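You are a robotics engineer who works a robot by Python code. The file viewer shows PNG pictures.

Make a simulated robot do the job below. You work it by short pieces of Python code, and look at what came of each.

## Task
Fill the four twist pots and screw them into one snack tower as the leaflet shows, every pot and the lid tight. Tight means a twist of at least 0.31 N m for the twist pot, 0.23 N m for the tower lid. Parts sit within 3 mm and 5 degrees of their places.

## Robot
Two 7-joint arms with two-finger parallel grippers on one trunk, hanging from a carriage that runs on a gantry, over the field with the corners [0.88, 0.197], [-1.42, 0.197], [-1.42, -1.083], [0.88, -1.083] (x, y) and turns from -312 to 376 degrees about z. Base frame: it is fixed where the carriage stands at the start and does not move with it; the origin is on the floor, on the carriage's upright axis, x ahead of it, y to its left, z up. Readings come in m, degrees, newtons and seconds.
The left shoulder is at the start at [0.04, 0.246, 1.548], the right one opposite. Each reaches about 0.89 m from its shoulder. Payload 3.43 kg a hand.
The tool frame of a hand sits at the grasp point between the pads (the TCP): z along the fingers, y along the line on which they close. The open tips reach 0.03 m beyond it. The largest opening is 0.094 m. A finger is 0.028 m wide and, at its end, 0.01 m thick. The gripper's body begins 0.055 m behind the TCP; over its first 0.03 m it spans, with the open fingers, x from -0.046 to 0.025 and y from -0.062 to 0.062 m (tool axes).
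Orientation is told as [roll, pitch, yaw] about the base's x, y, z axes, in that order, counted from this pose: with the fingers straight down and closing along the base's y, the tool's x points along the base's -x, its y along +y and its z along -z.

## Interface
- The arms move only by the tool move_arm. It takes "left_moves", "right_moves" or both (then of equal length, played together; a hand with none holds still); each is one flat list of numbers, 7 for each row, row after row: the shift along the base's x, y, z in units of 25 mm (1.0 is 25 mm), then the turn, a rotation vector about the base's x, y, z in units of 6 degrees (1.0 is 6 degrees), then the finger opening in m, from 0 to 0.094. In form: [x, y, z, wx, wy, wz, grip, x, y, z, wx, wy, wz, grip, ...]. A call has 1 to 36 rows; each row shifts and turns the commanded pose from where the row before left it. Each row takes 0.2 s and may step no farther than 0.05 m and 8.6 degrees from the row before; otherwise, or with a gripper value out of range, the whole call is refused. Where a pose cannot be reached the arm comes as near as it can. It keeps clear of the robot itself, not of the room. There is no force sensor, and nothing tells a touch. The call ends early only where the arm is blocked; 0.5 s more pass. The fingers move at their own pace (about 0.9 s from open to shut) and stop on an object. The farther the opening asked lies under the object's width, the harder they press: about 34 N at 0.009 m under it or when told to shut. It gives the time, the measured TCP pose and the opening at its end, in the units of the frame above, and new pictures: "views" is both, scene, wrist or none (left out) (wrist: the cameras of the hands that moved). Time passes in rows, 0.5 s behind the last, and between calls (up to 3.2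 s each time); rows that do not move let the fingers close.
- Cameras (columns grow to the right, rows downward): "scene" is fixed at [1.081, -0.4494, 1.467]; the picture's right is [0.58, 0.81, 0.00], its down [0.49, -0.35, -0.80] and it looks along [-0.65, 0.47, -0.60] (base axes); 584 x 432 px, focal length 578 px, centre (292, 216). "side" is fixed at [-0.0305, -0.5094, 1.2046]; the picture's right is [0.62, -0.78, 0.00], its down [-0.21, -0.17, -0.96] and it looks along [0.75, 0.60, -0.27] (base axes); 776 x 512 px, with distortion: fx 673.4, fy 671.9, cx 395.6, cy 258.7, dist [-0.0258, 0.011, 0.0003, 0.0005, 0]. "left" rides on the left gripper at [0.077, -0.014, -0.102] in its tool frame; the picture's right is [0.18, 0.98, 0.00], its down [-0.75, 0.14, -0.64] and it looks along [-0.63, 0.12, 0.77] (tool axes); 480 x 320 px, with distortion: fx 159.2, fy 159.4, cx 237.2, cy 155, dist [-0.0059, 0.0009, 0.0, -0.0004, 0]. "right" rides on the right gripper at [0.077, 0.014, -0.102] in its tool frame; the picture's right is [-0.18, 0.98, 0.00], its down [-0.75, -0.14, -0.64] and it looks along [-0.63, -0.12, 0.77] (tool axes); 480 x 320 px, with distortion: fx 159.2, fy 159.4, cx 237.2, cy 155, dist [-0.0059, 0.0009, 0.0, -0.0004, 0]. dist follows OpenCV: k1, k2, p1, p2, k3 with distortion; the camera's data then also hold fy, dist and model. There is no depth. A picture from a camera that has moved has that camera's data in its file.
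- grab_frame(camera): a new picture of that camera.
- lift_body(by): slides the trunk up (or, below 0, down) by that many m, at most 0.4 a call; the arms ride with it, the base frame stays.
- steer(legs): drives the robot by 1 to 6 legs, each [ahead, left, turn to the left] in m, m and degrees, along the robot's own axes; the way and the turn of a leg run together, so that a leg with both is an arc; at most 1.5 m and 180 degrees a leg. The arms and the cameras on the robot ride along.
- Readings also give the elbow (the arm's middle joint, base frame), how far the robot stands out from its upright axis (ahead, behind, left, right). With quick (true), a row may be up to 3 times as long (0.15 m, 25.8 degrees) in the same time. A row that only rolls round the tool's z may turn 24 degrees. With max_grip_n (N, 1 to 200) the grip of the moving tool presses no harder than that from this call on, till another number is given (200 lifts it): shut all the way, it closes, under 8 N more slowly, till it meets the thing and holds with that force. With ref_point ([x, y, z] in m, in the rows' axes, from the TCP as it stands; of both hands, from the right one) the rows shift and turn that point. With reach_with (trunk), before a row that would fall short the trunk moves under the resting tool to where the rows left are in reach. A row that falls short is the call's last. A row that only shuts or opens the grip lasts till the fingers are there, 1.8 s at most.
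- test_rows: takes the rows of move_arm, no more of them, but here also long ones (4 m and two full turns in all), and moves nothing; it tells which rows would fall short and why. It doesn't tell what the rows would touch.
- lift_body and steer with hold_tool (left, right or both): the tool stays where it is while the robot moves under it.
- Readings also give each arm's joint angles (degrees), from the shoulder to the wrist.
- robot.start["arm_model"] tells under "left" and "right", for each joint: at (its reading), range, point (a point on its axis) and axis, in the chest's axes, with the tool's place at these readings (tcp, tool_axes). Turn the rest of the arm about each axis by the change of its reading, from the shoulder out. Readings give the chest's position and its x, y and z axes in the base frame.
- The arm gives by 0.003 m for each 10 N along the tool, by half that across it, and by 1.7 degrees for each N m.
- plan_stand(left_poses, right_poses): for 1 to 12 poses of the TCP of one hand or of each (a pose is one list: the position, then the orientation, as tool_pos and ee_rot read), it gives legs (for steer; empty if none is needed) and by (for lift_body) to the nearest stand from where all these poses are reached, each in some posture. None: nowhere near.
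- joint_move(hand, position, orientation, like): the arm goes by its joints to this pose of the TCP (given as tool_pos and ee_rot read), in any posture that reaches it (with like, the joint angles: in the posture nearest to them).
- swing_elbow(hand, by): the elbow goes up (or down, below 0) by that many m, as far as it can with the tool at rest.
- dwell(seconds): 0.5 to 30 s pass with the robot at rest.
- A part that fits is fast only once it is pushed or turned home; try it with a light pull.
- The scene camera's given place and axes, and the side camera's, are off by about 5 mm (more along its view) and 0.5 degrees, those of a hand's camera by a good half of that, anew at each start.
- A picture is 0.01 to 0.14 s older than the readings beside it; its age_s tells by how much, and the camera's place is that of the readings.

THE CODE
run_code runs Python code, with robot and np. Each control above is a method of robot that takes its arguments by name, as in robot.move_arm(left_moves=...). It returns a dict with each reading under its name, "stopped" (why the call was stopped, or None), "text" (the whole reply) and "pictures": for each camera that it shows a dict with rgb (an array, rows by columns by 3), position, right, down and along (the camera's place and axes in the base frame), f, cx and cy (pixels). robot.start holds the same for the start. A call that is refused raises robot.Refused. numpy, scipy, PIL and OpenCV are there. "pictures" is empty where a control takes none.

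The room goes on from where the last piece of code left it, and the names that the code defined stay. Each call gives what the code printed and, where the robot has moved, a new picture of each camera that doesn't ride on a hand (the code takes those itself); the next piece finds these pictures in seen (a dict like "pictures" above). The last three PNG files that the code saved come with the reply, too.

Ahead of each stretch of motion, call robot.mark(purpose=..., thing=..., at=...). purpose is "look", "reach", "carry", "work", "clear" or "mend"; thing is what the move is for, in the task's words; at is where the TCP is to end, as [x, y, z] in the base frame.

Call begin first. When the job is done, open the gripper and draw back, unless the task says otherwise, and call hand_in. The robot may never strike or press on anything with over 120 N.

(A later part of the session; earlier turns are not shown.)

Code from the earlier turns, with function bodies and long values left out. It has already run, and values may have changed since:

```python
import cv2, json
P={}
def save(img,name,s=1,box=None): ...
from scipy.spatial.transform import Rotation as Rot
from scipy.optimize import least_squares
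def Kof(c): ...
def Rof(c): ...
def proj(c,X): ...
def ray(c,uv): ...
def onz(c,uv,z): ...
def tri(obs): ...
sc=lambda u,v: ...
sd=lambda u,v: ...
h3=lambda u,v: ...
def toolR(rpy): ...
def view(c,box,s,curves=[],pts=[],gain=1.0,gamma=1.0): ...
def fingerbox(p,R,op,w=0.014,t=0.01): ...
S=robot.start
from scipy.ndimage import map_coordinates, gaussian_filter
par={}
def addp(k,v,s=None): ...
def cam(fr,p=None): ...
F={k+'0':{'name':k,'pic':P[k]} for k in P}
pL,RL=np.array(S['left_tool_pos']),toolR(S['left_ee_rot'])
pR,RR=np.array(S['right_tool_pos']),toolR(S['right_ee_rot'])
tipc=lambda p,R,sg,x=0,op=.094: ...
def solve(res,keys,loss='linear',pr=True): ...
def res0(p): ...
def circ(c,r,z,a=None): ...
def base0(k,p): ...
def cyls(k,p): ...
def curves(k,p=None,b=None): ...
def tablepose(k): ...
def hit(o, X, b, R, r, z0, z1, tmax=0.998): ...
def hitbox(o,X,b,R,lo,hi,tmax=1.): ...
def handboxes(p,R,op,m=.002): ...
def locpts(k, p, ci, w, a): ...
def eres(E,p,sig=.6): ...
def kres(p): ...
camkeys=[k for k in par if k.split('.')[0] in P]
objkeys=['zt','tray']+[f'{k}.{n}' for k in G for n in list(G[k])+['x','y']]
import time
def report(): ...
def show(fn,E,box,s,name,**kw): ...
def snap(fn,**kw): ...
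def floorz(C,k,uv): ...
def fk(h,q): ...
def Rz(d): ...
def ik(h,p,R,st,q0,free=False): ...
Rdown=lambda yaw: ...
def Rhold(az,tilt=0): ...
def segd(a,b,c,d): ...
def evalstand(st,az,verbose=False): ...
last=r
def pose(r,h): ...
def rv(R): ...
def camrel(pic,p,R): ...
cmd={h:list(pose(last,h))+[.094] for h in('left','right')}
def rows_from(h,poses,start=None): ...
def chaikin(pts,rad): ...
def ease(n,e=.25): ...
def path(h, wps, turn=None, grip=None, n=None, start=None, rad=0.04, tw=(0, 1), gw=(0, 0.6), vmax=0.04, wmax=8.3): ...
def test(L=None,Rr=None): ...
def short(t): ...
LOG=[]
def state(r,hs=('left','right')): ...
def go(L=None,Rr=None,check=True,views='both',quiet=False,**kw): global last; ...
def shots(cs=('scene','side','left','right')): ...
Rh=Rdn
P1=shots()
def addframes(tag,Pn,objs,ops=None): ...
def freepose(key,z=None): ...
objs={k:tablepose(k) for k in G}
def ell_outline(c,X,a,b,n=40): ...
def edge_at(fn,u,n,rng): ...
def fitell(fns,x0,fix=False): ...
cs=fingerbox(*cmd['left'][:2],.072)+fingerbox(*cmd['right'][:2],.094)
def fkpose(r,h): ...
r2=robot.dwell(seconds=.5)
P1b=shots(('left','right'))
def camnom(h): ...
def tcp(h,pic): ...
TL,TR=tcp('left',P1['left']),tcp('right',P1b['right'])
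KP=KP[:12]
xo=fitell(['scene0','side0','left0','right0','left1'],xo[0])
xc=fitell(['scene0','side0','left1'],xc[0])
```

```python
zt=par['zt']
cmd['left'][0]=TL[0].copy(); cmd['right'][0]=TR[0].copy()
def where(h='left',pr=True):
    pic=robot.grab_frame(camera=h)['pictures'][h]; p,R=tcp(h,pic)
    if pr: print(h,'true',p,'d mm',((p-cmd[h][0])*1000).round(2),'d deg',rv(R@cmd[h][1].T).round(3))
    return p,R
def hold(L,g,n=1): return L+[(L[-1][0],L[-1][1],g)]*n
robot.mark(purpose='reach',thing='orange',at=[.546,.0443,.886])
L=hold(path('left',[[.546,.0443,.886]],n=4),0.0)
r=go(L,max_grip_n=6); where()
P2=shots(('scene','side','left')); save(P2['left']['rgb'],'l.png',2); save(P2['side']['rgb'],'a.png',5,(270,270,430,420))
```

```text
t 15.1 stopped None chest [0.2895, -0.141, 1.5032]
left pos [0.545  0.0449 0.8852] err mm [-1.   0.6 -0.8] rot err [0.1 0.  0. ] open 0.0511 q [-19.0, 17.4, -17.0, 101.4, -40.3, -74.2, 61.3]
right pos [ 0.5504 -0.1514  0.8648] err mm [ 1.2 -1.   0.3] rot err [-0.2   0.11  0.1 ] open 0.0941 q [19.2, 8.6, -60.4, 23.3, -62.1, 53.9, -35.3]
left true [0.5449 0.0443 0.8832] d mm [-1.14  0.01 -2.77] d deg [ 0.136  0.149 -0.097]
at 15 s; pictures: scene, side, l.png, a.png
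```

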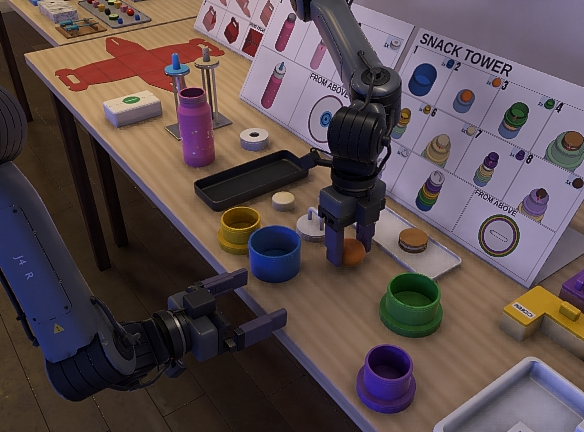

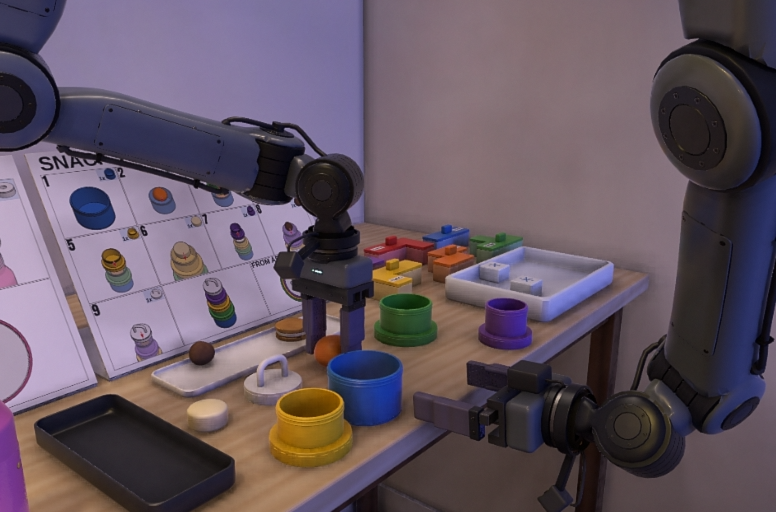

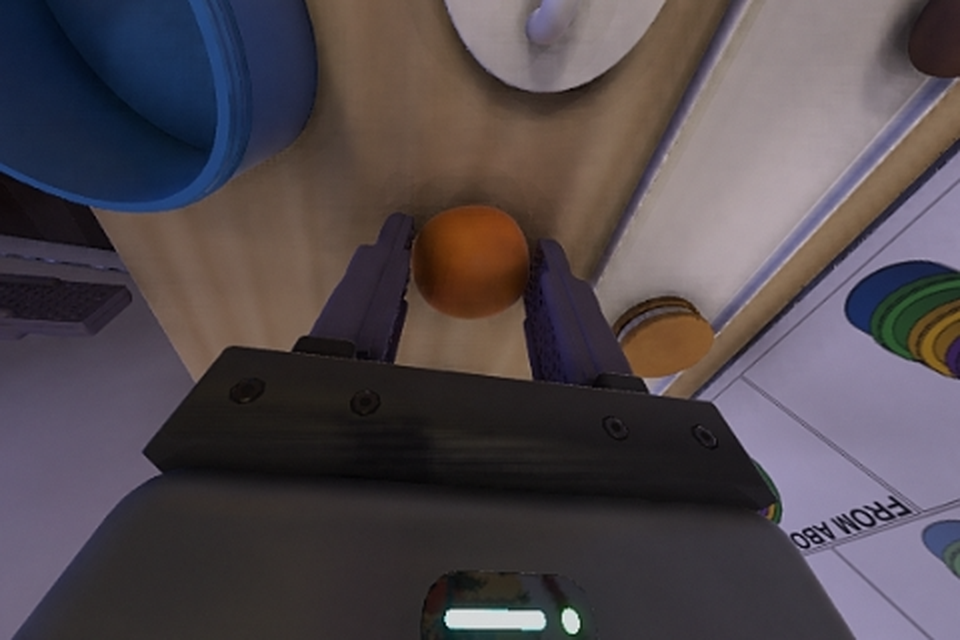

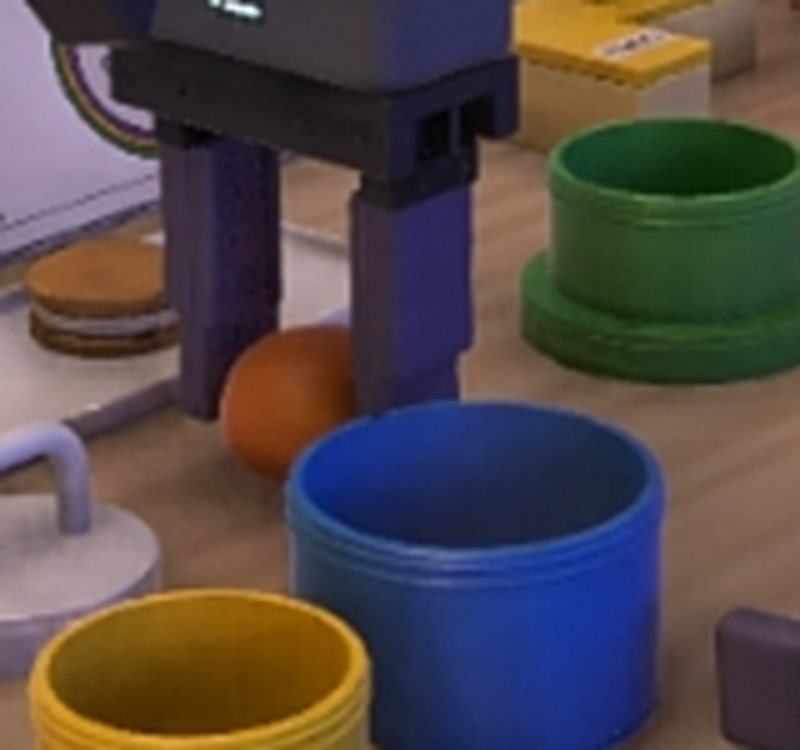

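```python
def errs(h='left',pic=None):
    pic=pic or robot.grab_frame(camera=h)['pictures'][h]
    out=[]
    for nm,(p,R) in(('read',pose(last,h)),('cam',tcp(h,pic)),('fk',fkpose(last,h))):
        out.append(np.r_[(p-cmd[h][0])*1000,rv(R@cmd[h][1].T)])
    out=np.array(out);print(h,'read/cam/fk - cmd',*[np.round(x,2) for x in out],sep='\n   ');return out
errs()
B1=np.array([.4856,-.0598])
robot.mark(purpose='carry',thing='orange',at=[*B1,.927])
L=path('left',[[.546,.0443,.962],[*B1,.962],[*B1,.927]],[0,0,50],rad=.03,vmax=.025)
L2=path('left',[[*B1,.908],[.55,-.066,.912]],start=L[-1],grip=.094)
print(len(L),test(L+L2))
r=go(L); errs()
P3=shots(('scene','side','left')); save(P3['left']['rgb'],'l.png',2)
objs3=dict(objs);addframes('3',P3,objs3)
E3=sum([snap(f,rng=2.5) for f in('scene3','side3','left3')],[])
show('side3',E3,(270,270,450,450),6,'a.png');show('left3',E3,(100,40,380,220),5,'l.png')
print(fitell(['scene3','side3','left3'],[*B1,.903,.0252,.0207],True))
```

```text
left
   read/cam/fk - cmd
   [-1.   0.6 -0.8  0.1  0.   0. ]
   [-1.14  0.01 -2.77  0.14  0.15 -0.1 ]
   [-1.72  0.3  -0.93 -0.04  0.02 -0.05]
11 every row is in reach
t 17.8 stopped None chest [0.2895, -0.141, 1.5032]
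left pos [ 0.4848 -0.06    0.9269] err mm [-0.8 -0.2 -0.1] rot err [ 0.27  0.17 -0.2 ] open 0.0511 q [-18.8, 19.8, -40.6, 110.7, -17.0, -83.7, 111.2]
right pos [ 0.5504 -0.1513  0.8648] err mm [ 1.2 -0.9  0.3] rot err [-0.1   0.12  0.09] open 0.0941 q [19.2, 8.6, -60.4, 23.3, -62.1, 53.9, -35.4]
left
   read/cam/fk - cmd
   [-0.8  -0.2  -0.1   0.27  0.17 -0.2 ]
   [-0.11 -1.5  -0.29  0.16  0.11 -0.24]
   [-1.34  0.23 -0.6   0.25  0.1  -0.16]
(array([ 0.4865, -0.0594,  0.9025,  0.026 ,  0.0207]), np.float64(0.4360859894396305))
at 18 s; pictures: scene, side, a.png, l.png
```

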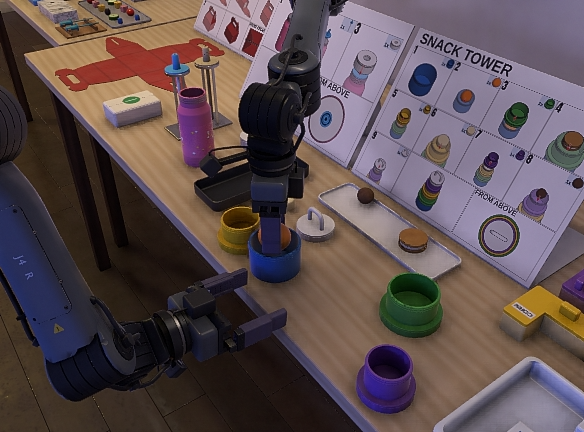

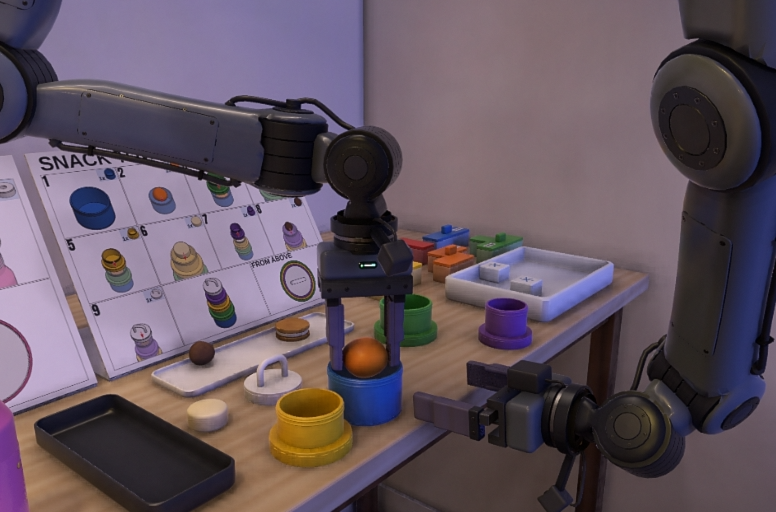

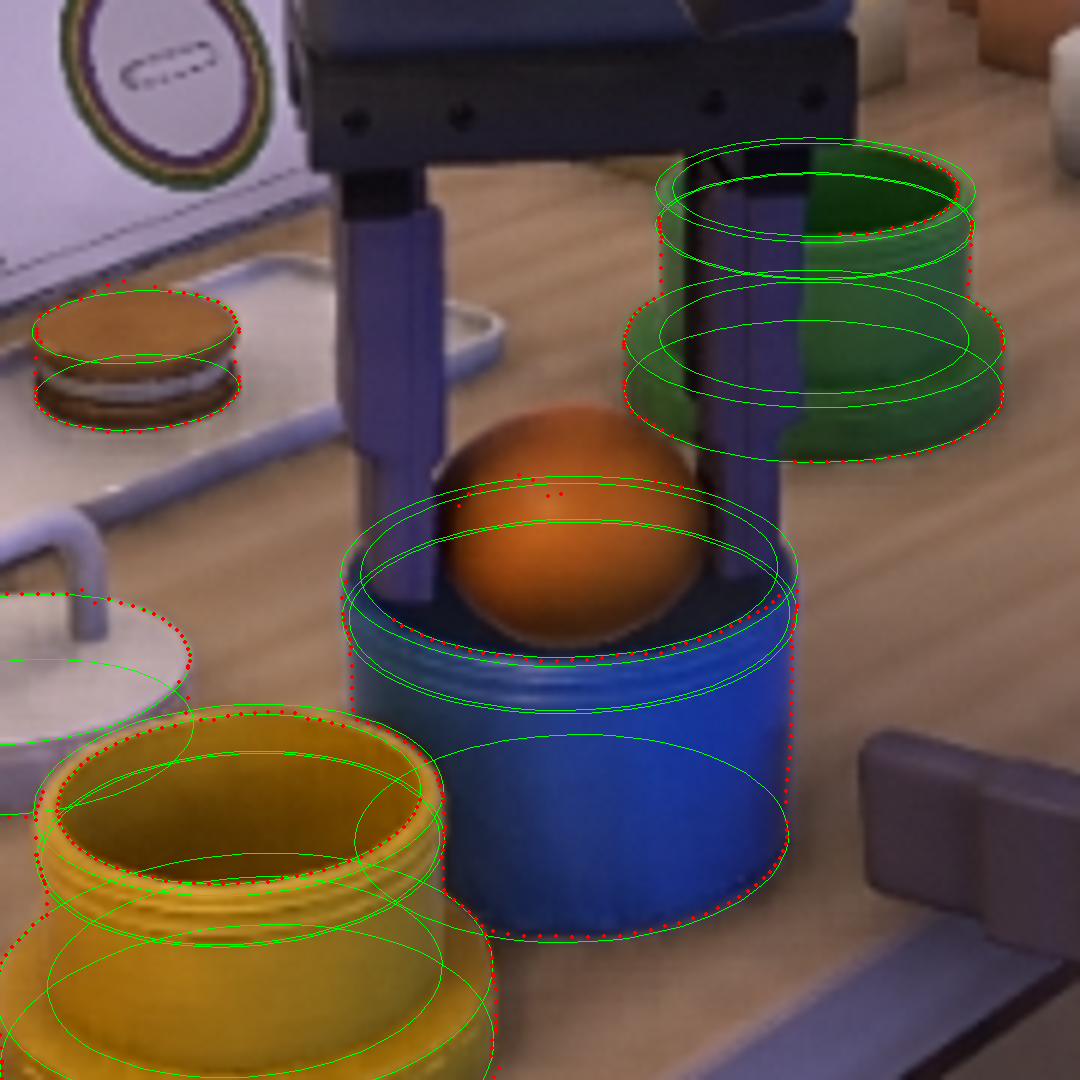

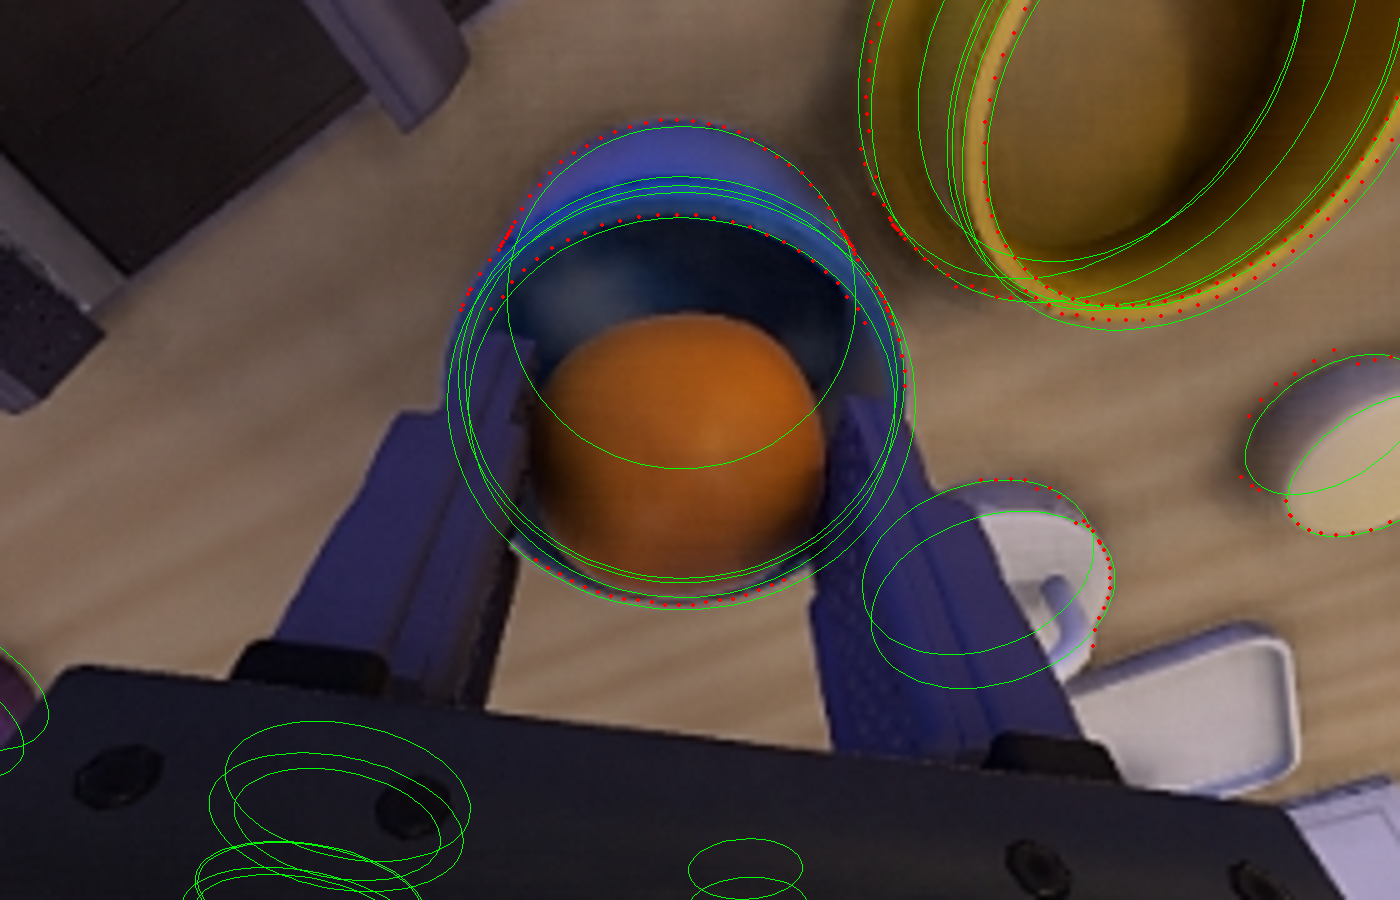

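```python
robot.mark(purpose='clear',thing='orange',at=[*B1,.927])
r=go([(cmd['left'][0],cmd['left'][1],.094)])
P4=shots(('scene','side','left'));addframes('4',P4,objs3)
E4=sum([snap(f,ks=['blue'],rng=2.5) for f in('scene4','side4','left4')],[])
show('side4',E4,(270,270,450,450),5,'a.png');show('left4',E4,(100,40,380,220),5,'l.png')
```

```text
t 18.7 stopped None chest [0.2895, -0.1411, 1.5032]
left pos [ 0.4848 -0.0602  0.9268] err mm [-0.8 -0.4 -0.2] rot err [ 0.27  0.17 -0.2 ] open 0.0938 q [-18.8, 19.8, -40.6, 110.7, -17.0, -83.6, 111.1]
right pos [ 0.5504 -0.1514  0.8648] err mm [ 1.2 -1.   0.3] rot err [-0.3   0.12  0.09] open 0.0941 q [19.2, 8.6, -60.4, 23.3, -62.1, 53.9, -35.3]
at 19 s; pictures: scene, side, a.png, l.png
```

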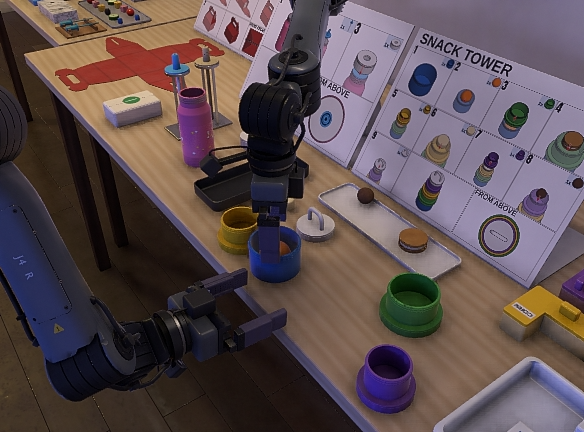

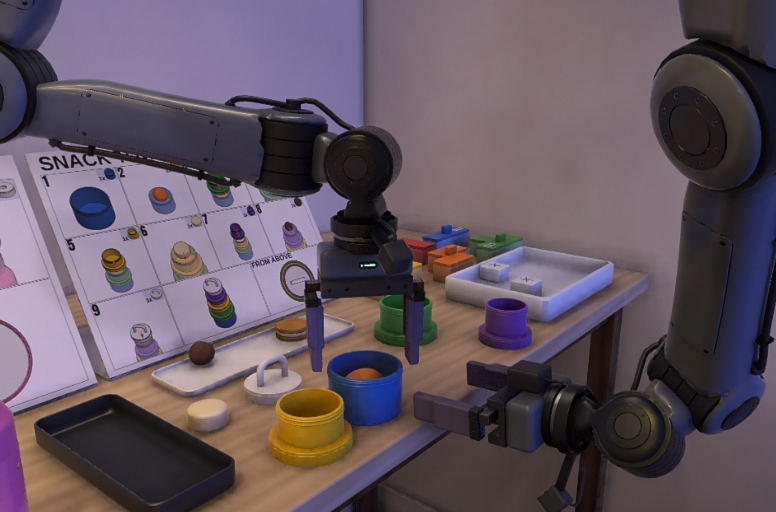

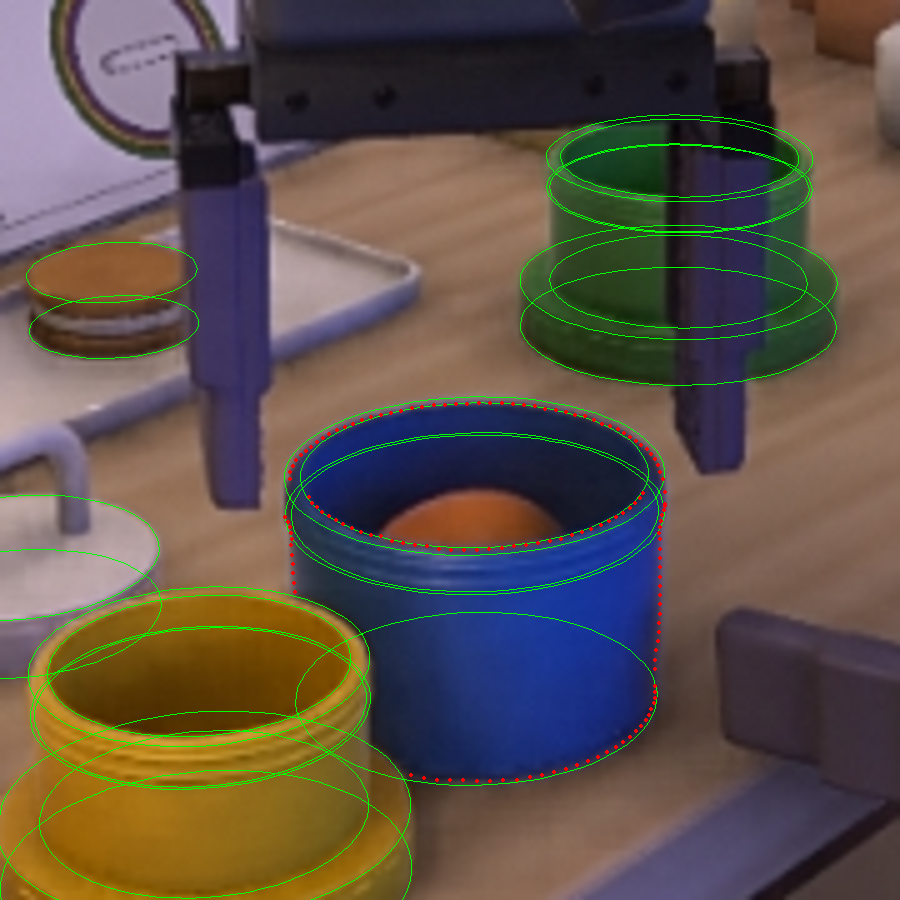

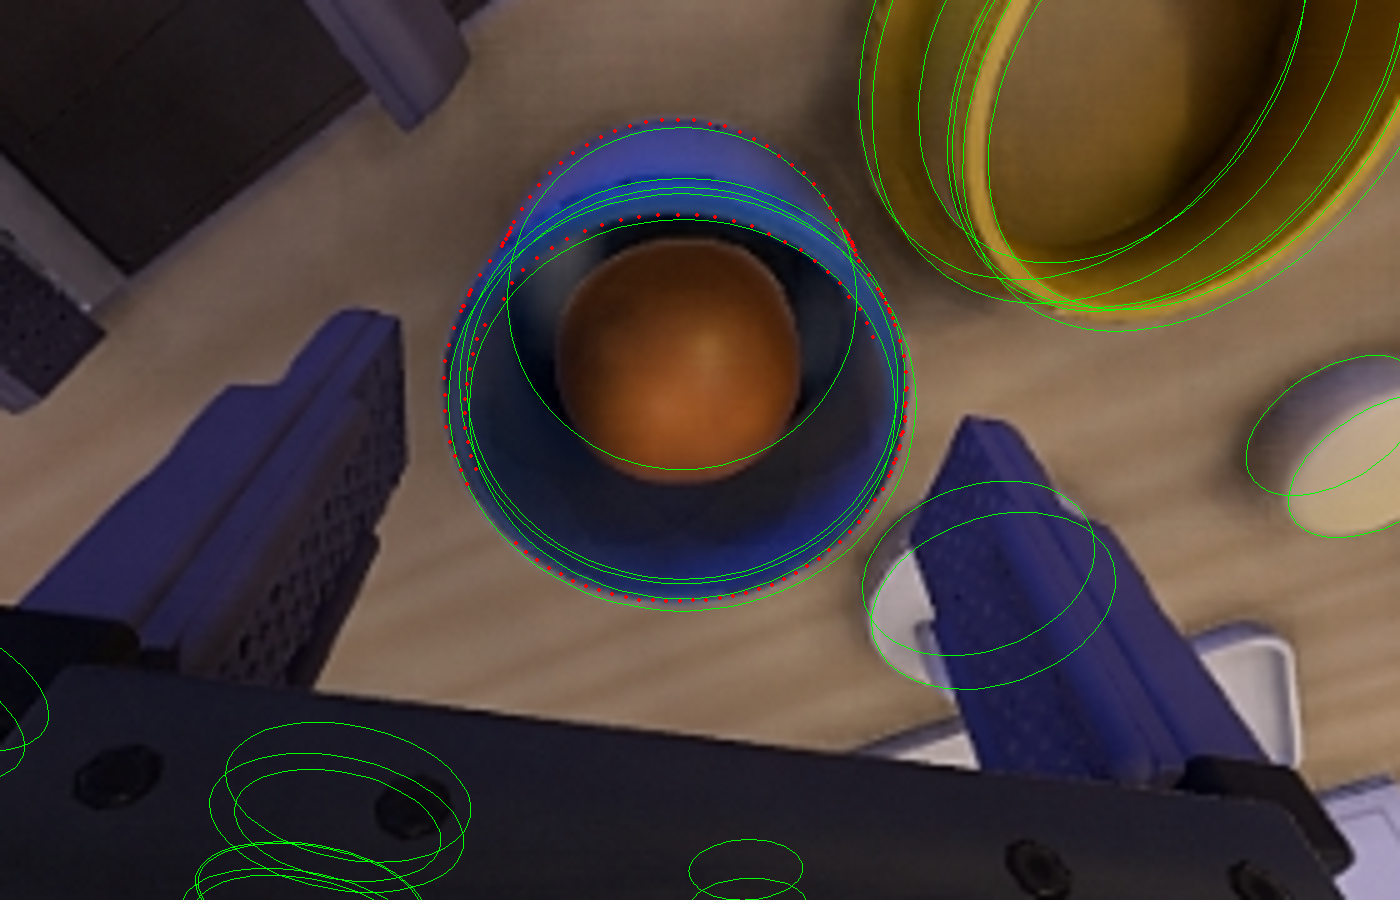

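```python
robot.mark(purpose='mend',thing='blue twist pot',at=[.5497,-.066,.908])
L=hold(path('left',[[*B1,.908]],n=3),0.0)
r=go(L,max_grip_n=12)
assert .078<r['left_opening']<.086
L=path('left',[[*B1,.916],[.5497,-.066,.916],[.5497,-.066,.9078]],rad=.008,n=9)
L=hold(hold(L,0.0),.094)
r=go(L); errs()
P5=shots()
addp('B2.x',.5497);addp('B2.y',-.066);objs5=dict(objs3);objs5['blue']=freepose('B2');addframes('5',P5,objs5)
for it in range(3):
    E5=sum([snap(f,ks=['blue'],rng=2.5) for f in('scene5','side5')],[])
    o,sg=solve(lambda p:eres(E5,p),['B2.x','B2.y'])
print(par['B2.x'],par['B2.y'])
E5=sum([snap(f,ks=['blue'],rng=2.5) for f in('scene5','side5','left5')],[])
show('side5',E5,(320,270,500,450),5,'a.png');show('left5',E5,(100,40,380,220),5,'l.png')
```

```text
t 21.4 stopped None chest [0.2895, -0.1411, 1.5032]
left pos [ 0.4854 -0.0619  0.9073] err mm [-0.2 -2.1 -0.7] rot err [ 0.27  0.17 -0.2 ] open 0.0804 q [-17.2, 20.2, -42.3, 107.3, -15.9, -80.9, 111.5]
right pos [ 0.5504 -0.1515  0.8648] err mm [ 1.2 -1.1  0.3] rot err [-0.3   0.13  0.19] open 0.0941 q [19.2, 8.6, -60.4, 23.3, -62.1, 53.9, -35.3]
t 24.1 stopped None chest [0.2895, -0.1411, 1.5032]
left pos [ 0.5492 -0.0653  0.9094] err mm [-0.5  0.7  1.6] rot err [ 0.27  0.17 -0.2 ] open 0.0938 q [-13.3, 11.9, -33.9, 101.2, -18.8, -83.4, 104.2]
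right pos [ 0.5504 -0.1514  0.8648] err mm [ 1.2 -1.   0.3] rot err [-0.3   0.12  0.09] open 0.0941 q [19.2, 8.6, -60.4, 23.3, -62.1, 53.9, -35.3]
left
   read/cam/fk - cmd
   [-0.5   0.7   1.6   0.27  0.17 -0.2 ]
   [ 0.39 -1.26  0.3   0.11  0.19 -0.2 ]
   [ 0.15  1.16  1.32  0.17  0.11 -0.2 ]
0.5500139123199441 -0.06489497605946533
at 24 s; pictures: scene, side, a.png, l.png
```

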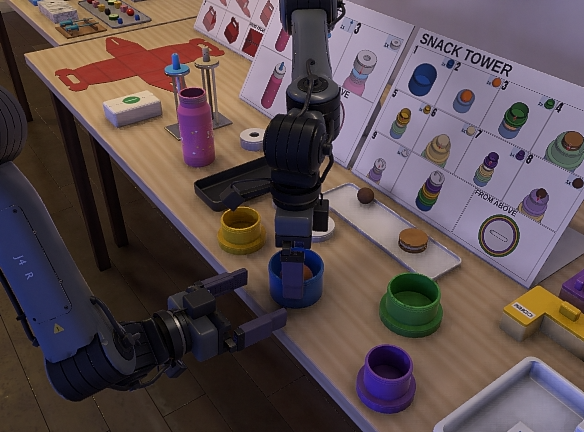

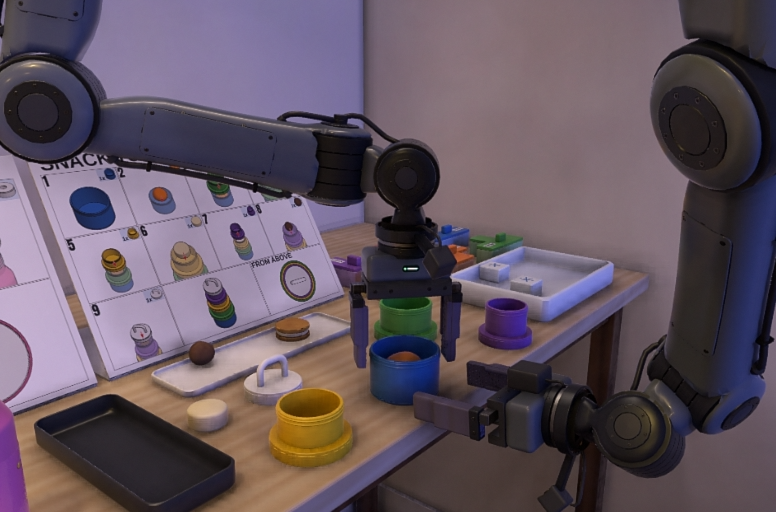

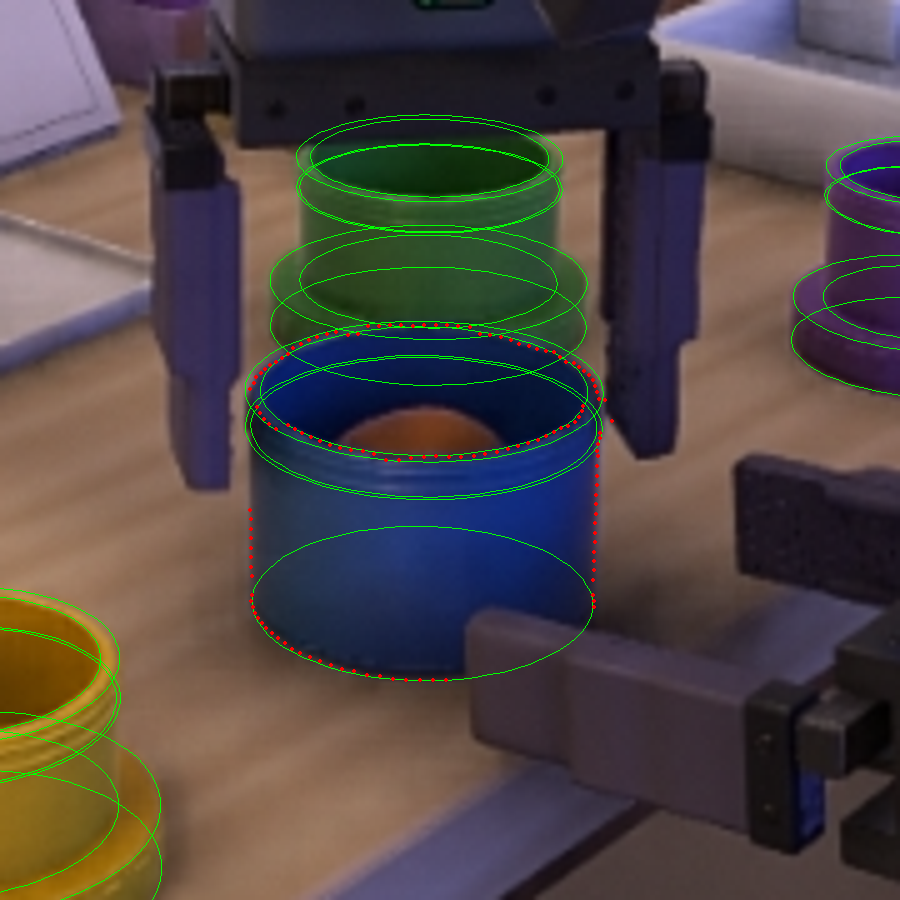

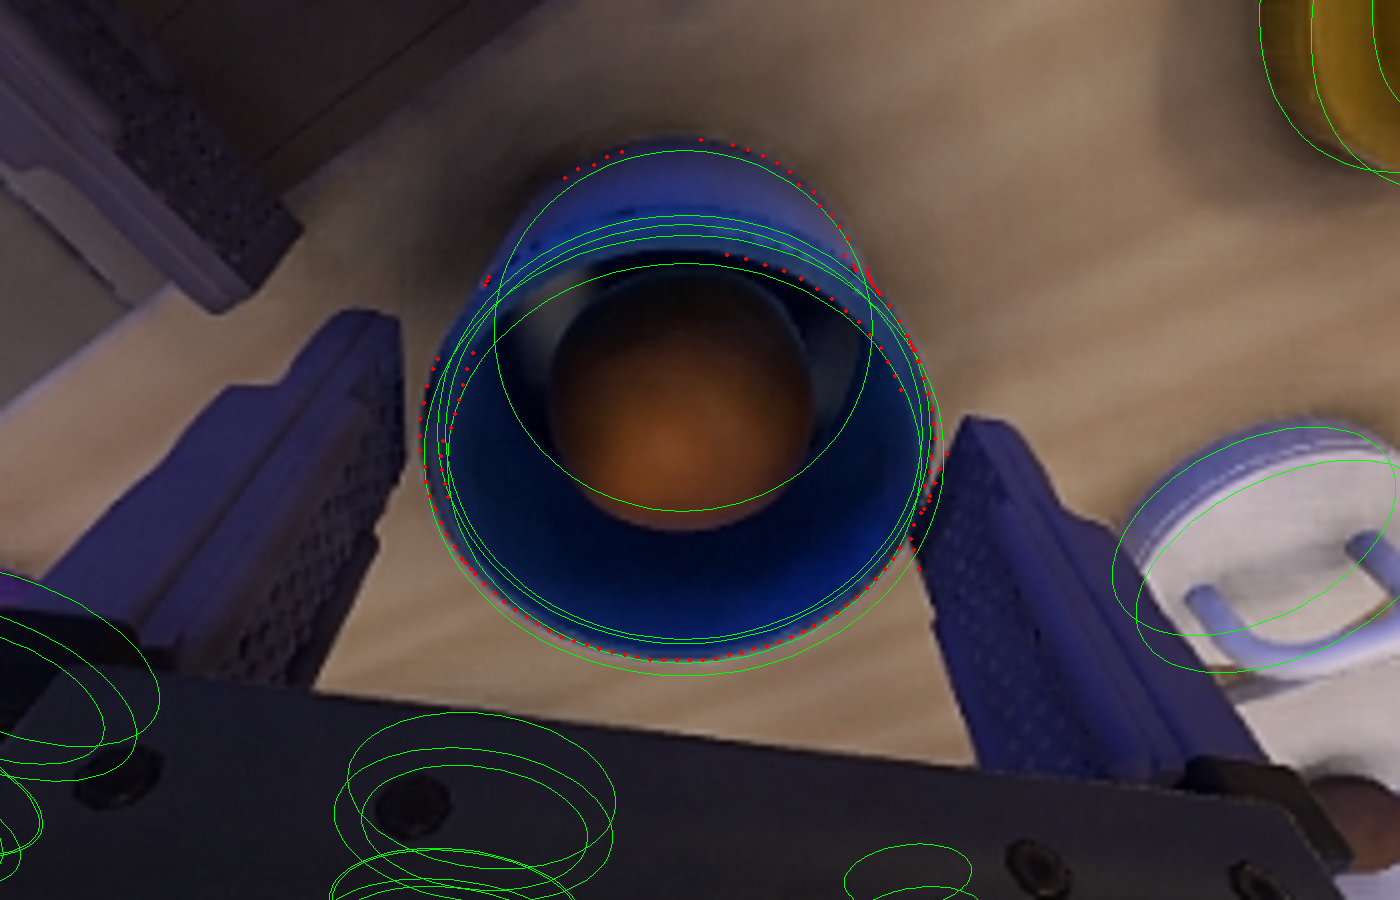

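```python
B=np.array([.550,-.065]); GR=np.array([.6897,.0410])
ph=np.r_[B,zt+.0197]-.018*Rh[:,2]
L=path('left',[[.5497,-.066,.95],[*GR,.95],[*GR,.932]],[0,0,35],rad=.025,n=12)
Rr=[tuple(cmd['right'])]*4+path('right',[ph],n=8)
print(test(L,Rr))
robot.mark(purpose='reach',thing='green twist pot, and blue twist pot to hold it',at=[*GR,.932])
r=go(L,Rr); errs('left');errs('right')
P6=shots(); addframes('6',P6,objs5)
E6=sum([snap(f,rng=2.5) for f in('scene6','side6','left6')],[])
show('side6',E6,(320,250,520,450),5,'a.png');show('left6',E6,(100,20,380,220),5,'l.png');show('scene6',E6,(220,230,460,380),5,'b.png')
```

```text
every row is in reach
t 27.0 stopped None chest [0.2895, -0.141, 1.5032]
left pos [0.6911 0.0394 0.9334] err mm [ 1.4 -1.6  1.4] rot err [-0.07  0.31 -0.  ] open 0.0938 q [-4.0, 0.6, -8.2, 92.7, -8.4, -89.0, 101.7]
right pos [ 0.5512 -0.0872  0.862 ] err mm [ 1.2 -4.3  0.6] rot err [0.   0.11 0.1 ] open 0.0941 q [19.8, 1.6, -62.7, 20.3, -53.9, 53.0, -29.4]
left
   read/cam/fk - cmd
   [ 1.4  -1.6   1.4  -0.07  0.31 -0.  ]
   [ 0.89 -1.58  0.51 -0.18  0.44  0.02]
   [ 0.34 -0.3   1.41 -0.07  0.36 -0.01]
right
   read/cam/fk - cmd
   [ 1.2  -4.27  0.57  0.    0.11  0.1 ]
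   [ 1.44 -3.95  0.67 -0.21  0.18  0.03]
   [ 0.65 -1.62  1.12 -0.12  0.16  0.01]
at 27 s; pictures: scene, side, a.png, l.png, b.png
```

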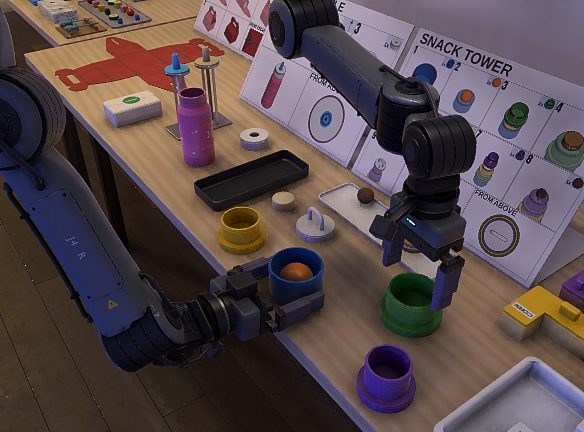

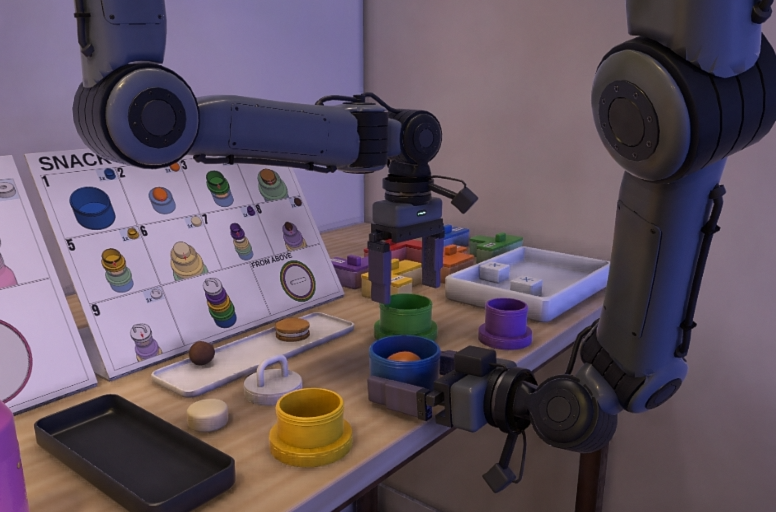

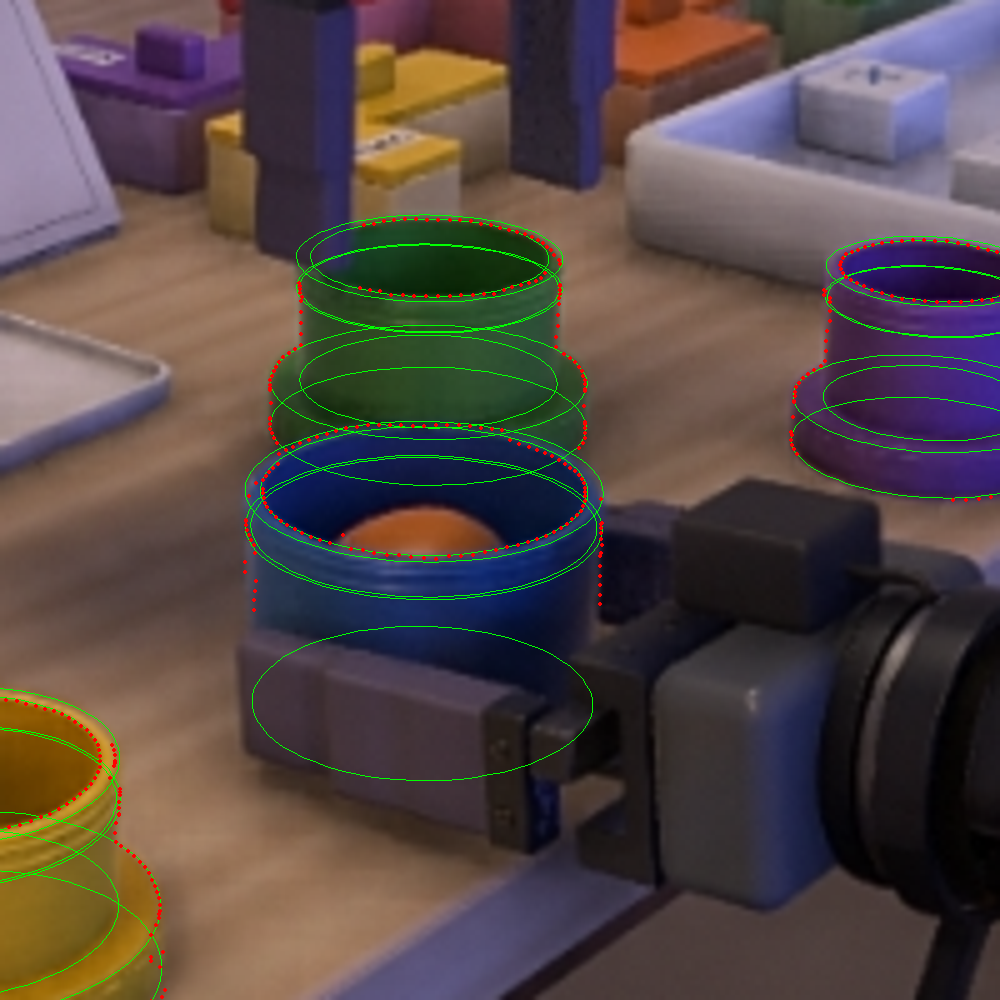

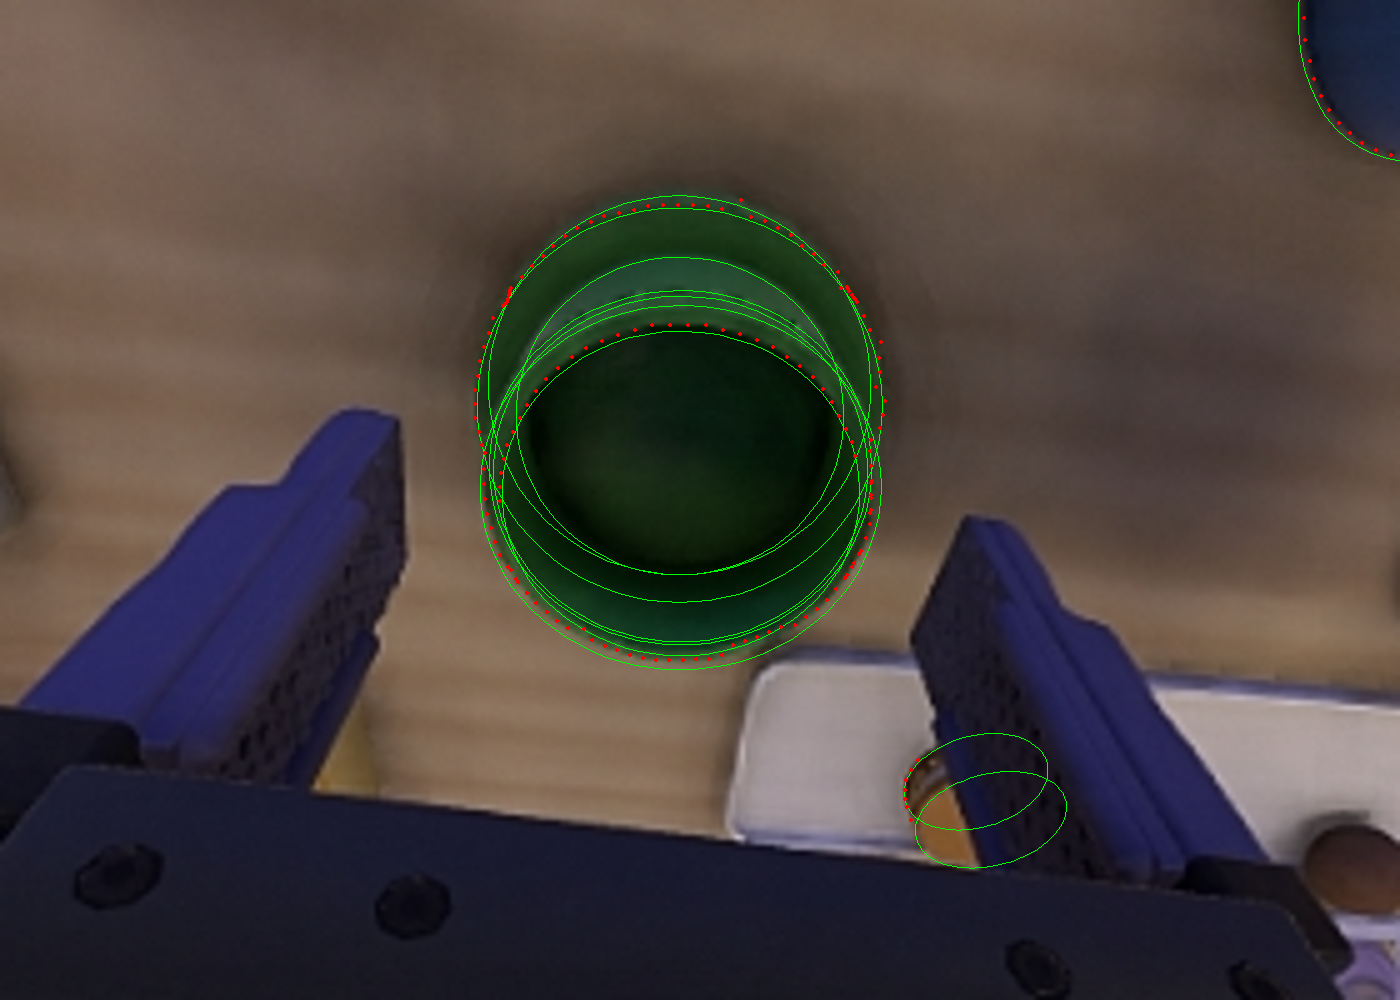

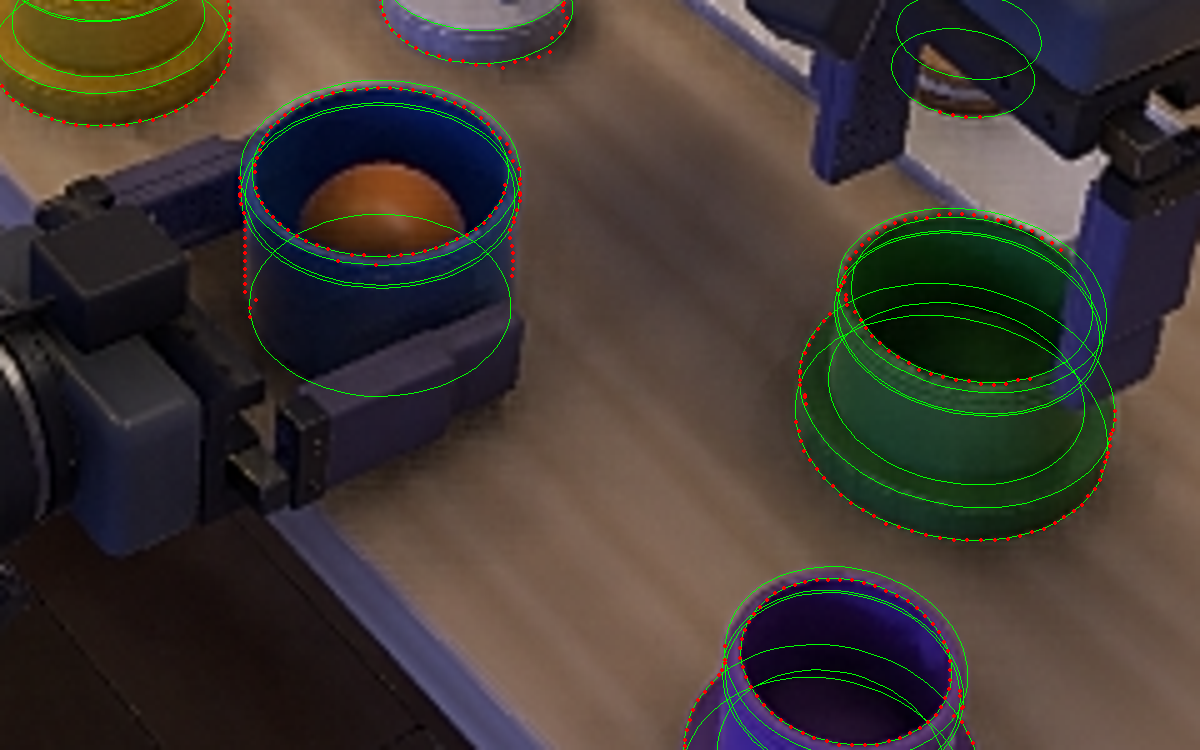

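```python
def fuse(h,pic,r,c,w=(1,1,1)):
    ps=[pose(r,h),tcp(h,pic),c[:2]]; w=np.array(w,float)/sum(w)
    return sum(a*p[0] for a,p in zip(w,ps)),Rot.from_matrix([p[1] for p in ps]).mean(weights=np.array(w)*[1,1,.2]).as_matrix()
def sethand(fn,r,c,w=(1,1,1)):
    fr=F[fn];h=fr['name'];fr.setdefault('raw',fr['pic']);fr['T']=fuse(h,fr['raw'],r,c,w);fr['id']=fn
    for i in range(3): addp(f'{fn}:t{i}',0,.0005); addp(f'{fn}:r{i}',0,np.radians(.07))
    return [f'{fn}:{a}{i}' for a in 'tr' for i in range(3)]
def handT(fr,p):
    T,R=fr['T'];fn=fr['id']
    return T+np.array([p[f'{fn}:t{i}'] for i in range(3)]),cv2.Rodrigues(np.array([p[f'{fn}:r{i}'] for i in range(3)]))[0]@R
def cam(fr,p=None):
    p=p or par
    n=fr['name'];c=dict(fr['pic'])
    if 'T' in fr:
        T,Rt=handT(fr,p);t,Rc=camnom(n);c['position']=T+Rt@t;R=Rc@Rt.T
    else: R=Rof(c)
    c['position']=c['position']+R.T@np.array([p[f'{n}.t{i}'] for i in range(3)])
    R=cv2.Rodrigues(np.array([p[f'{n}.r{i}'] for i in range(3)]))[0]@R
    c['right'],c['down'],c['along']=R
    return c
print([l[0]['time'] for l in LOG])
fk_=[]
fk_+=sethand('left0',S,(pL,RL),(1,1,0));fk_+=sethand('right0',S,(pR,RR),(1,1,0))
fk_+=sethand('left1',LOG[0][0],LOG[0][1]['left'])
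fk_+=sethand('left4',LOG[3][0],LOG[3][1]['left']);fk_+=sethand('left5',LOG[5][0],LOG[5][1]['left']);fk_+=sethand('left6',LOG[6][0],LOG[6][1]['left'])
# finger points of the hand cameras ride with the hand
KH=[('left0',-1,.094,(521/3,307/3)),('left0',1,.094,(894/3,373/3)),('right0',-1,.094,(537/3,377/3)),('right0',1,.094,(881/3,317/3))]
KF=[k for k in KP if k[0][0]=='s']
def kres(p):
    r=[(proj(cam(F[f],p),X)[0]-u)/(s*2) for f,X,u,s in KF]
    r+=[(proj(cam(F[f],p),tipc(*handT(F[f],p),s_,.014,op))[0]-u)/1.2 for f,s_,op,u in KH]
    return np.concatenate(r)
FR=['scene0','side0','left0','right0','scene1','side1','left1','left4','left5','left6','scene6','side6']
t=time.time()
for it in range(3):
    EA=sum([snap(f,rng=3 if(it==0 and f[0]=='l') else 1.5) for f in FR],[])
    o,sg=solve(lambda p:np.r_[eres(EA,p),kres(p)],camkeys+objkeys+['B1.x','B1.y','B2.x','B2.y']+fk_)
print(time.time()-t);report();print([round(par[k],4) for k in['B1.x','B1.y','B2.x','B2.y']],kres(par).round(1))
for f in FR:
    if 'T' in F[f]: print(f,np.array([par[f'{f}:t{i}'] for i in range(3)])*1000,np.degrees([par[f'{f}:r{i}'] for i in range(3)]))
T=handT(F['left6'],par);print('green in tool',T[1].T@(base0('green',par)-T[0]),T[0]-cmd['left'][0])
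show('left6',EA,(100,20,380,220),5,'l.png');show('left5',EA,(100,20,380,220),5,'a.png')
```

```text
[9.2, 15.1, 17.8, 18.7, 21.4, 24.1, 27.0]
510.18108320236206
zt 0.8397364608369775 0.0043383028073369035
blue {'x': 0.5493, 'y': -0.0653, 'rb': 0.0407, 'rt': 0.0416, 'ri': 0.0381, 'h': 0.0544}
green {'x': 0.6901, 'y': 0.0411, 'rs': 0.0454, 'hs': 0.0136, 'rb': 0.0368, 'rt': 0.0376, 'ri': 0.0339, 'h': 0.0509}
yellow {'x': 0.394, 'y': -0.0671, 'rs': 0.0413, 'hs': 0.0142, 'rb': 0.0327, 'rt': 0.0335, 'ri': 0.0299, 'h': 0.0471}
purple {'x': 0.7655, 'y': -0.0784, 'rs': 0.0375, 'hs': 0.0135, 'rb': 0.0289, 'rt': 0.0297, 'ri': 0.0258, 'h': 0.0529}
lid {'x': 0.448, 'y': 0.0506, 'rs': 0.0335, 'hs': 0.0144}
bisc {'x': 0.5788, 'y': 0.1569, 'rs': 0.0238, 'hs': 0.0166}
cream {'x': 0.3535, 'y': 0.0474, 'rs': 0.0204, 'hs': 0.0192}
scene [-0.5577  0.2698 -0.1744] [0.0016 0.0011 0.0051]
side [-0.0394 -0.2146  0.2617] [0.0016 0.0014 0.0024]
left [-0.2034 -0.1637 -0.0574] [0.0006 0.0002 0.0102]
right [ 0.0138  0.1029 -0.4022] [ 0.0006  0.0003 -0.0013]
[np.float64(0.4855), np.float64(-0.0599), np.float64(0.5501), np.float64(-0.0653)] [ 1.5  0.1  0.5  0.7  0.5  0.5 -0.1  1.  -0.   0.8 -0.7  0.8 -0.3  0.6  0.   0.5  0.3  0.3  1.1  0.2 -2.2 -1.3 -2.1 -1.1 -0.6  0.3 -1.2  0.6  1.4 -1.4  1.1
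 -1.4  0.7 -0.1 -0.6 -0.5  0.8  0.1 -0.8 -0.2]
left0 [ 0.1525 -0.3163  0.0054] [-0.032  -0.0212  0.0066]
right0 [-0.0902  0.0727  0.1783] [ 0.0093 -0.0006 -0.0239]
left1 [-0.1822  0.0444 -0.1702] [-0.0295  0.0221  0.0064]
left4 [-0.4428  0.0353 -0.6243] [0.0183 0.0217 0.0278]
left5 [0.1884 0.5734 0.0378] [ 0.0229  0.0308 -0.0271]
left6 [0.2407 0.1838 0.4496] [-0.0107  0.0011 -0.0117]
green in tool [-0.0012  0.0002  0.0933] [ 0.001  -0.0009  0.0011]
at 27 s; pictures: l.png, a.png
```

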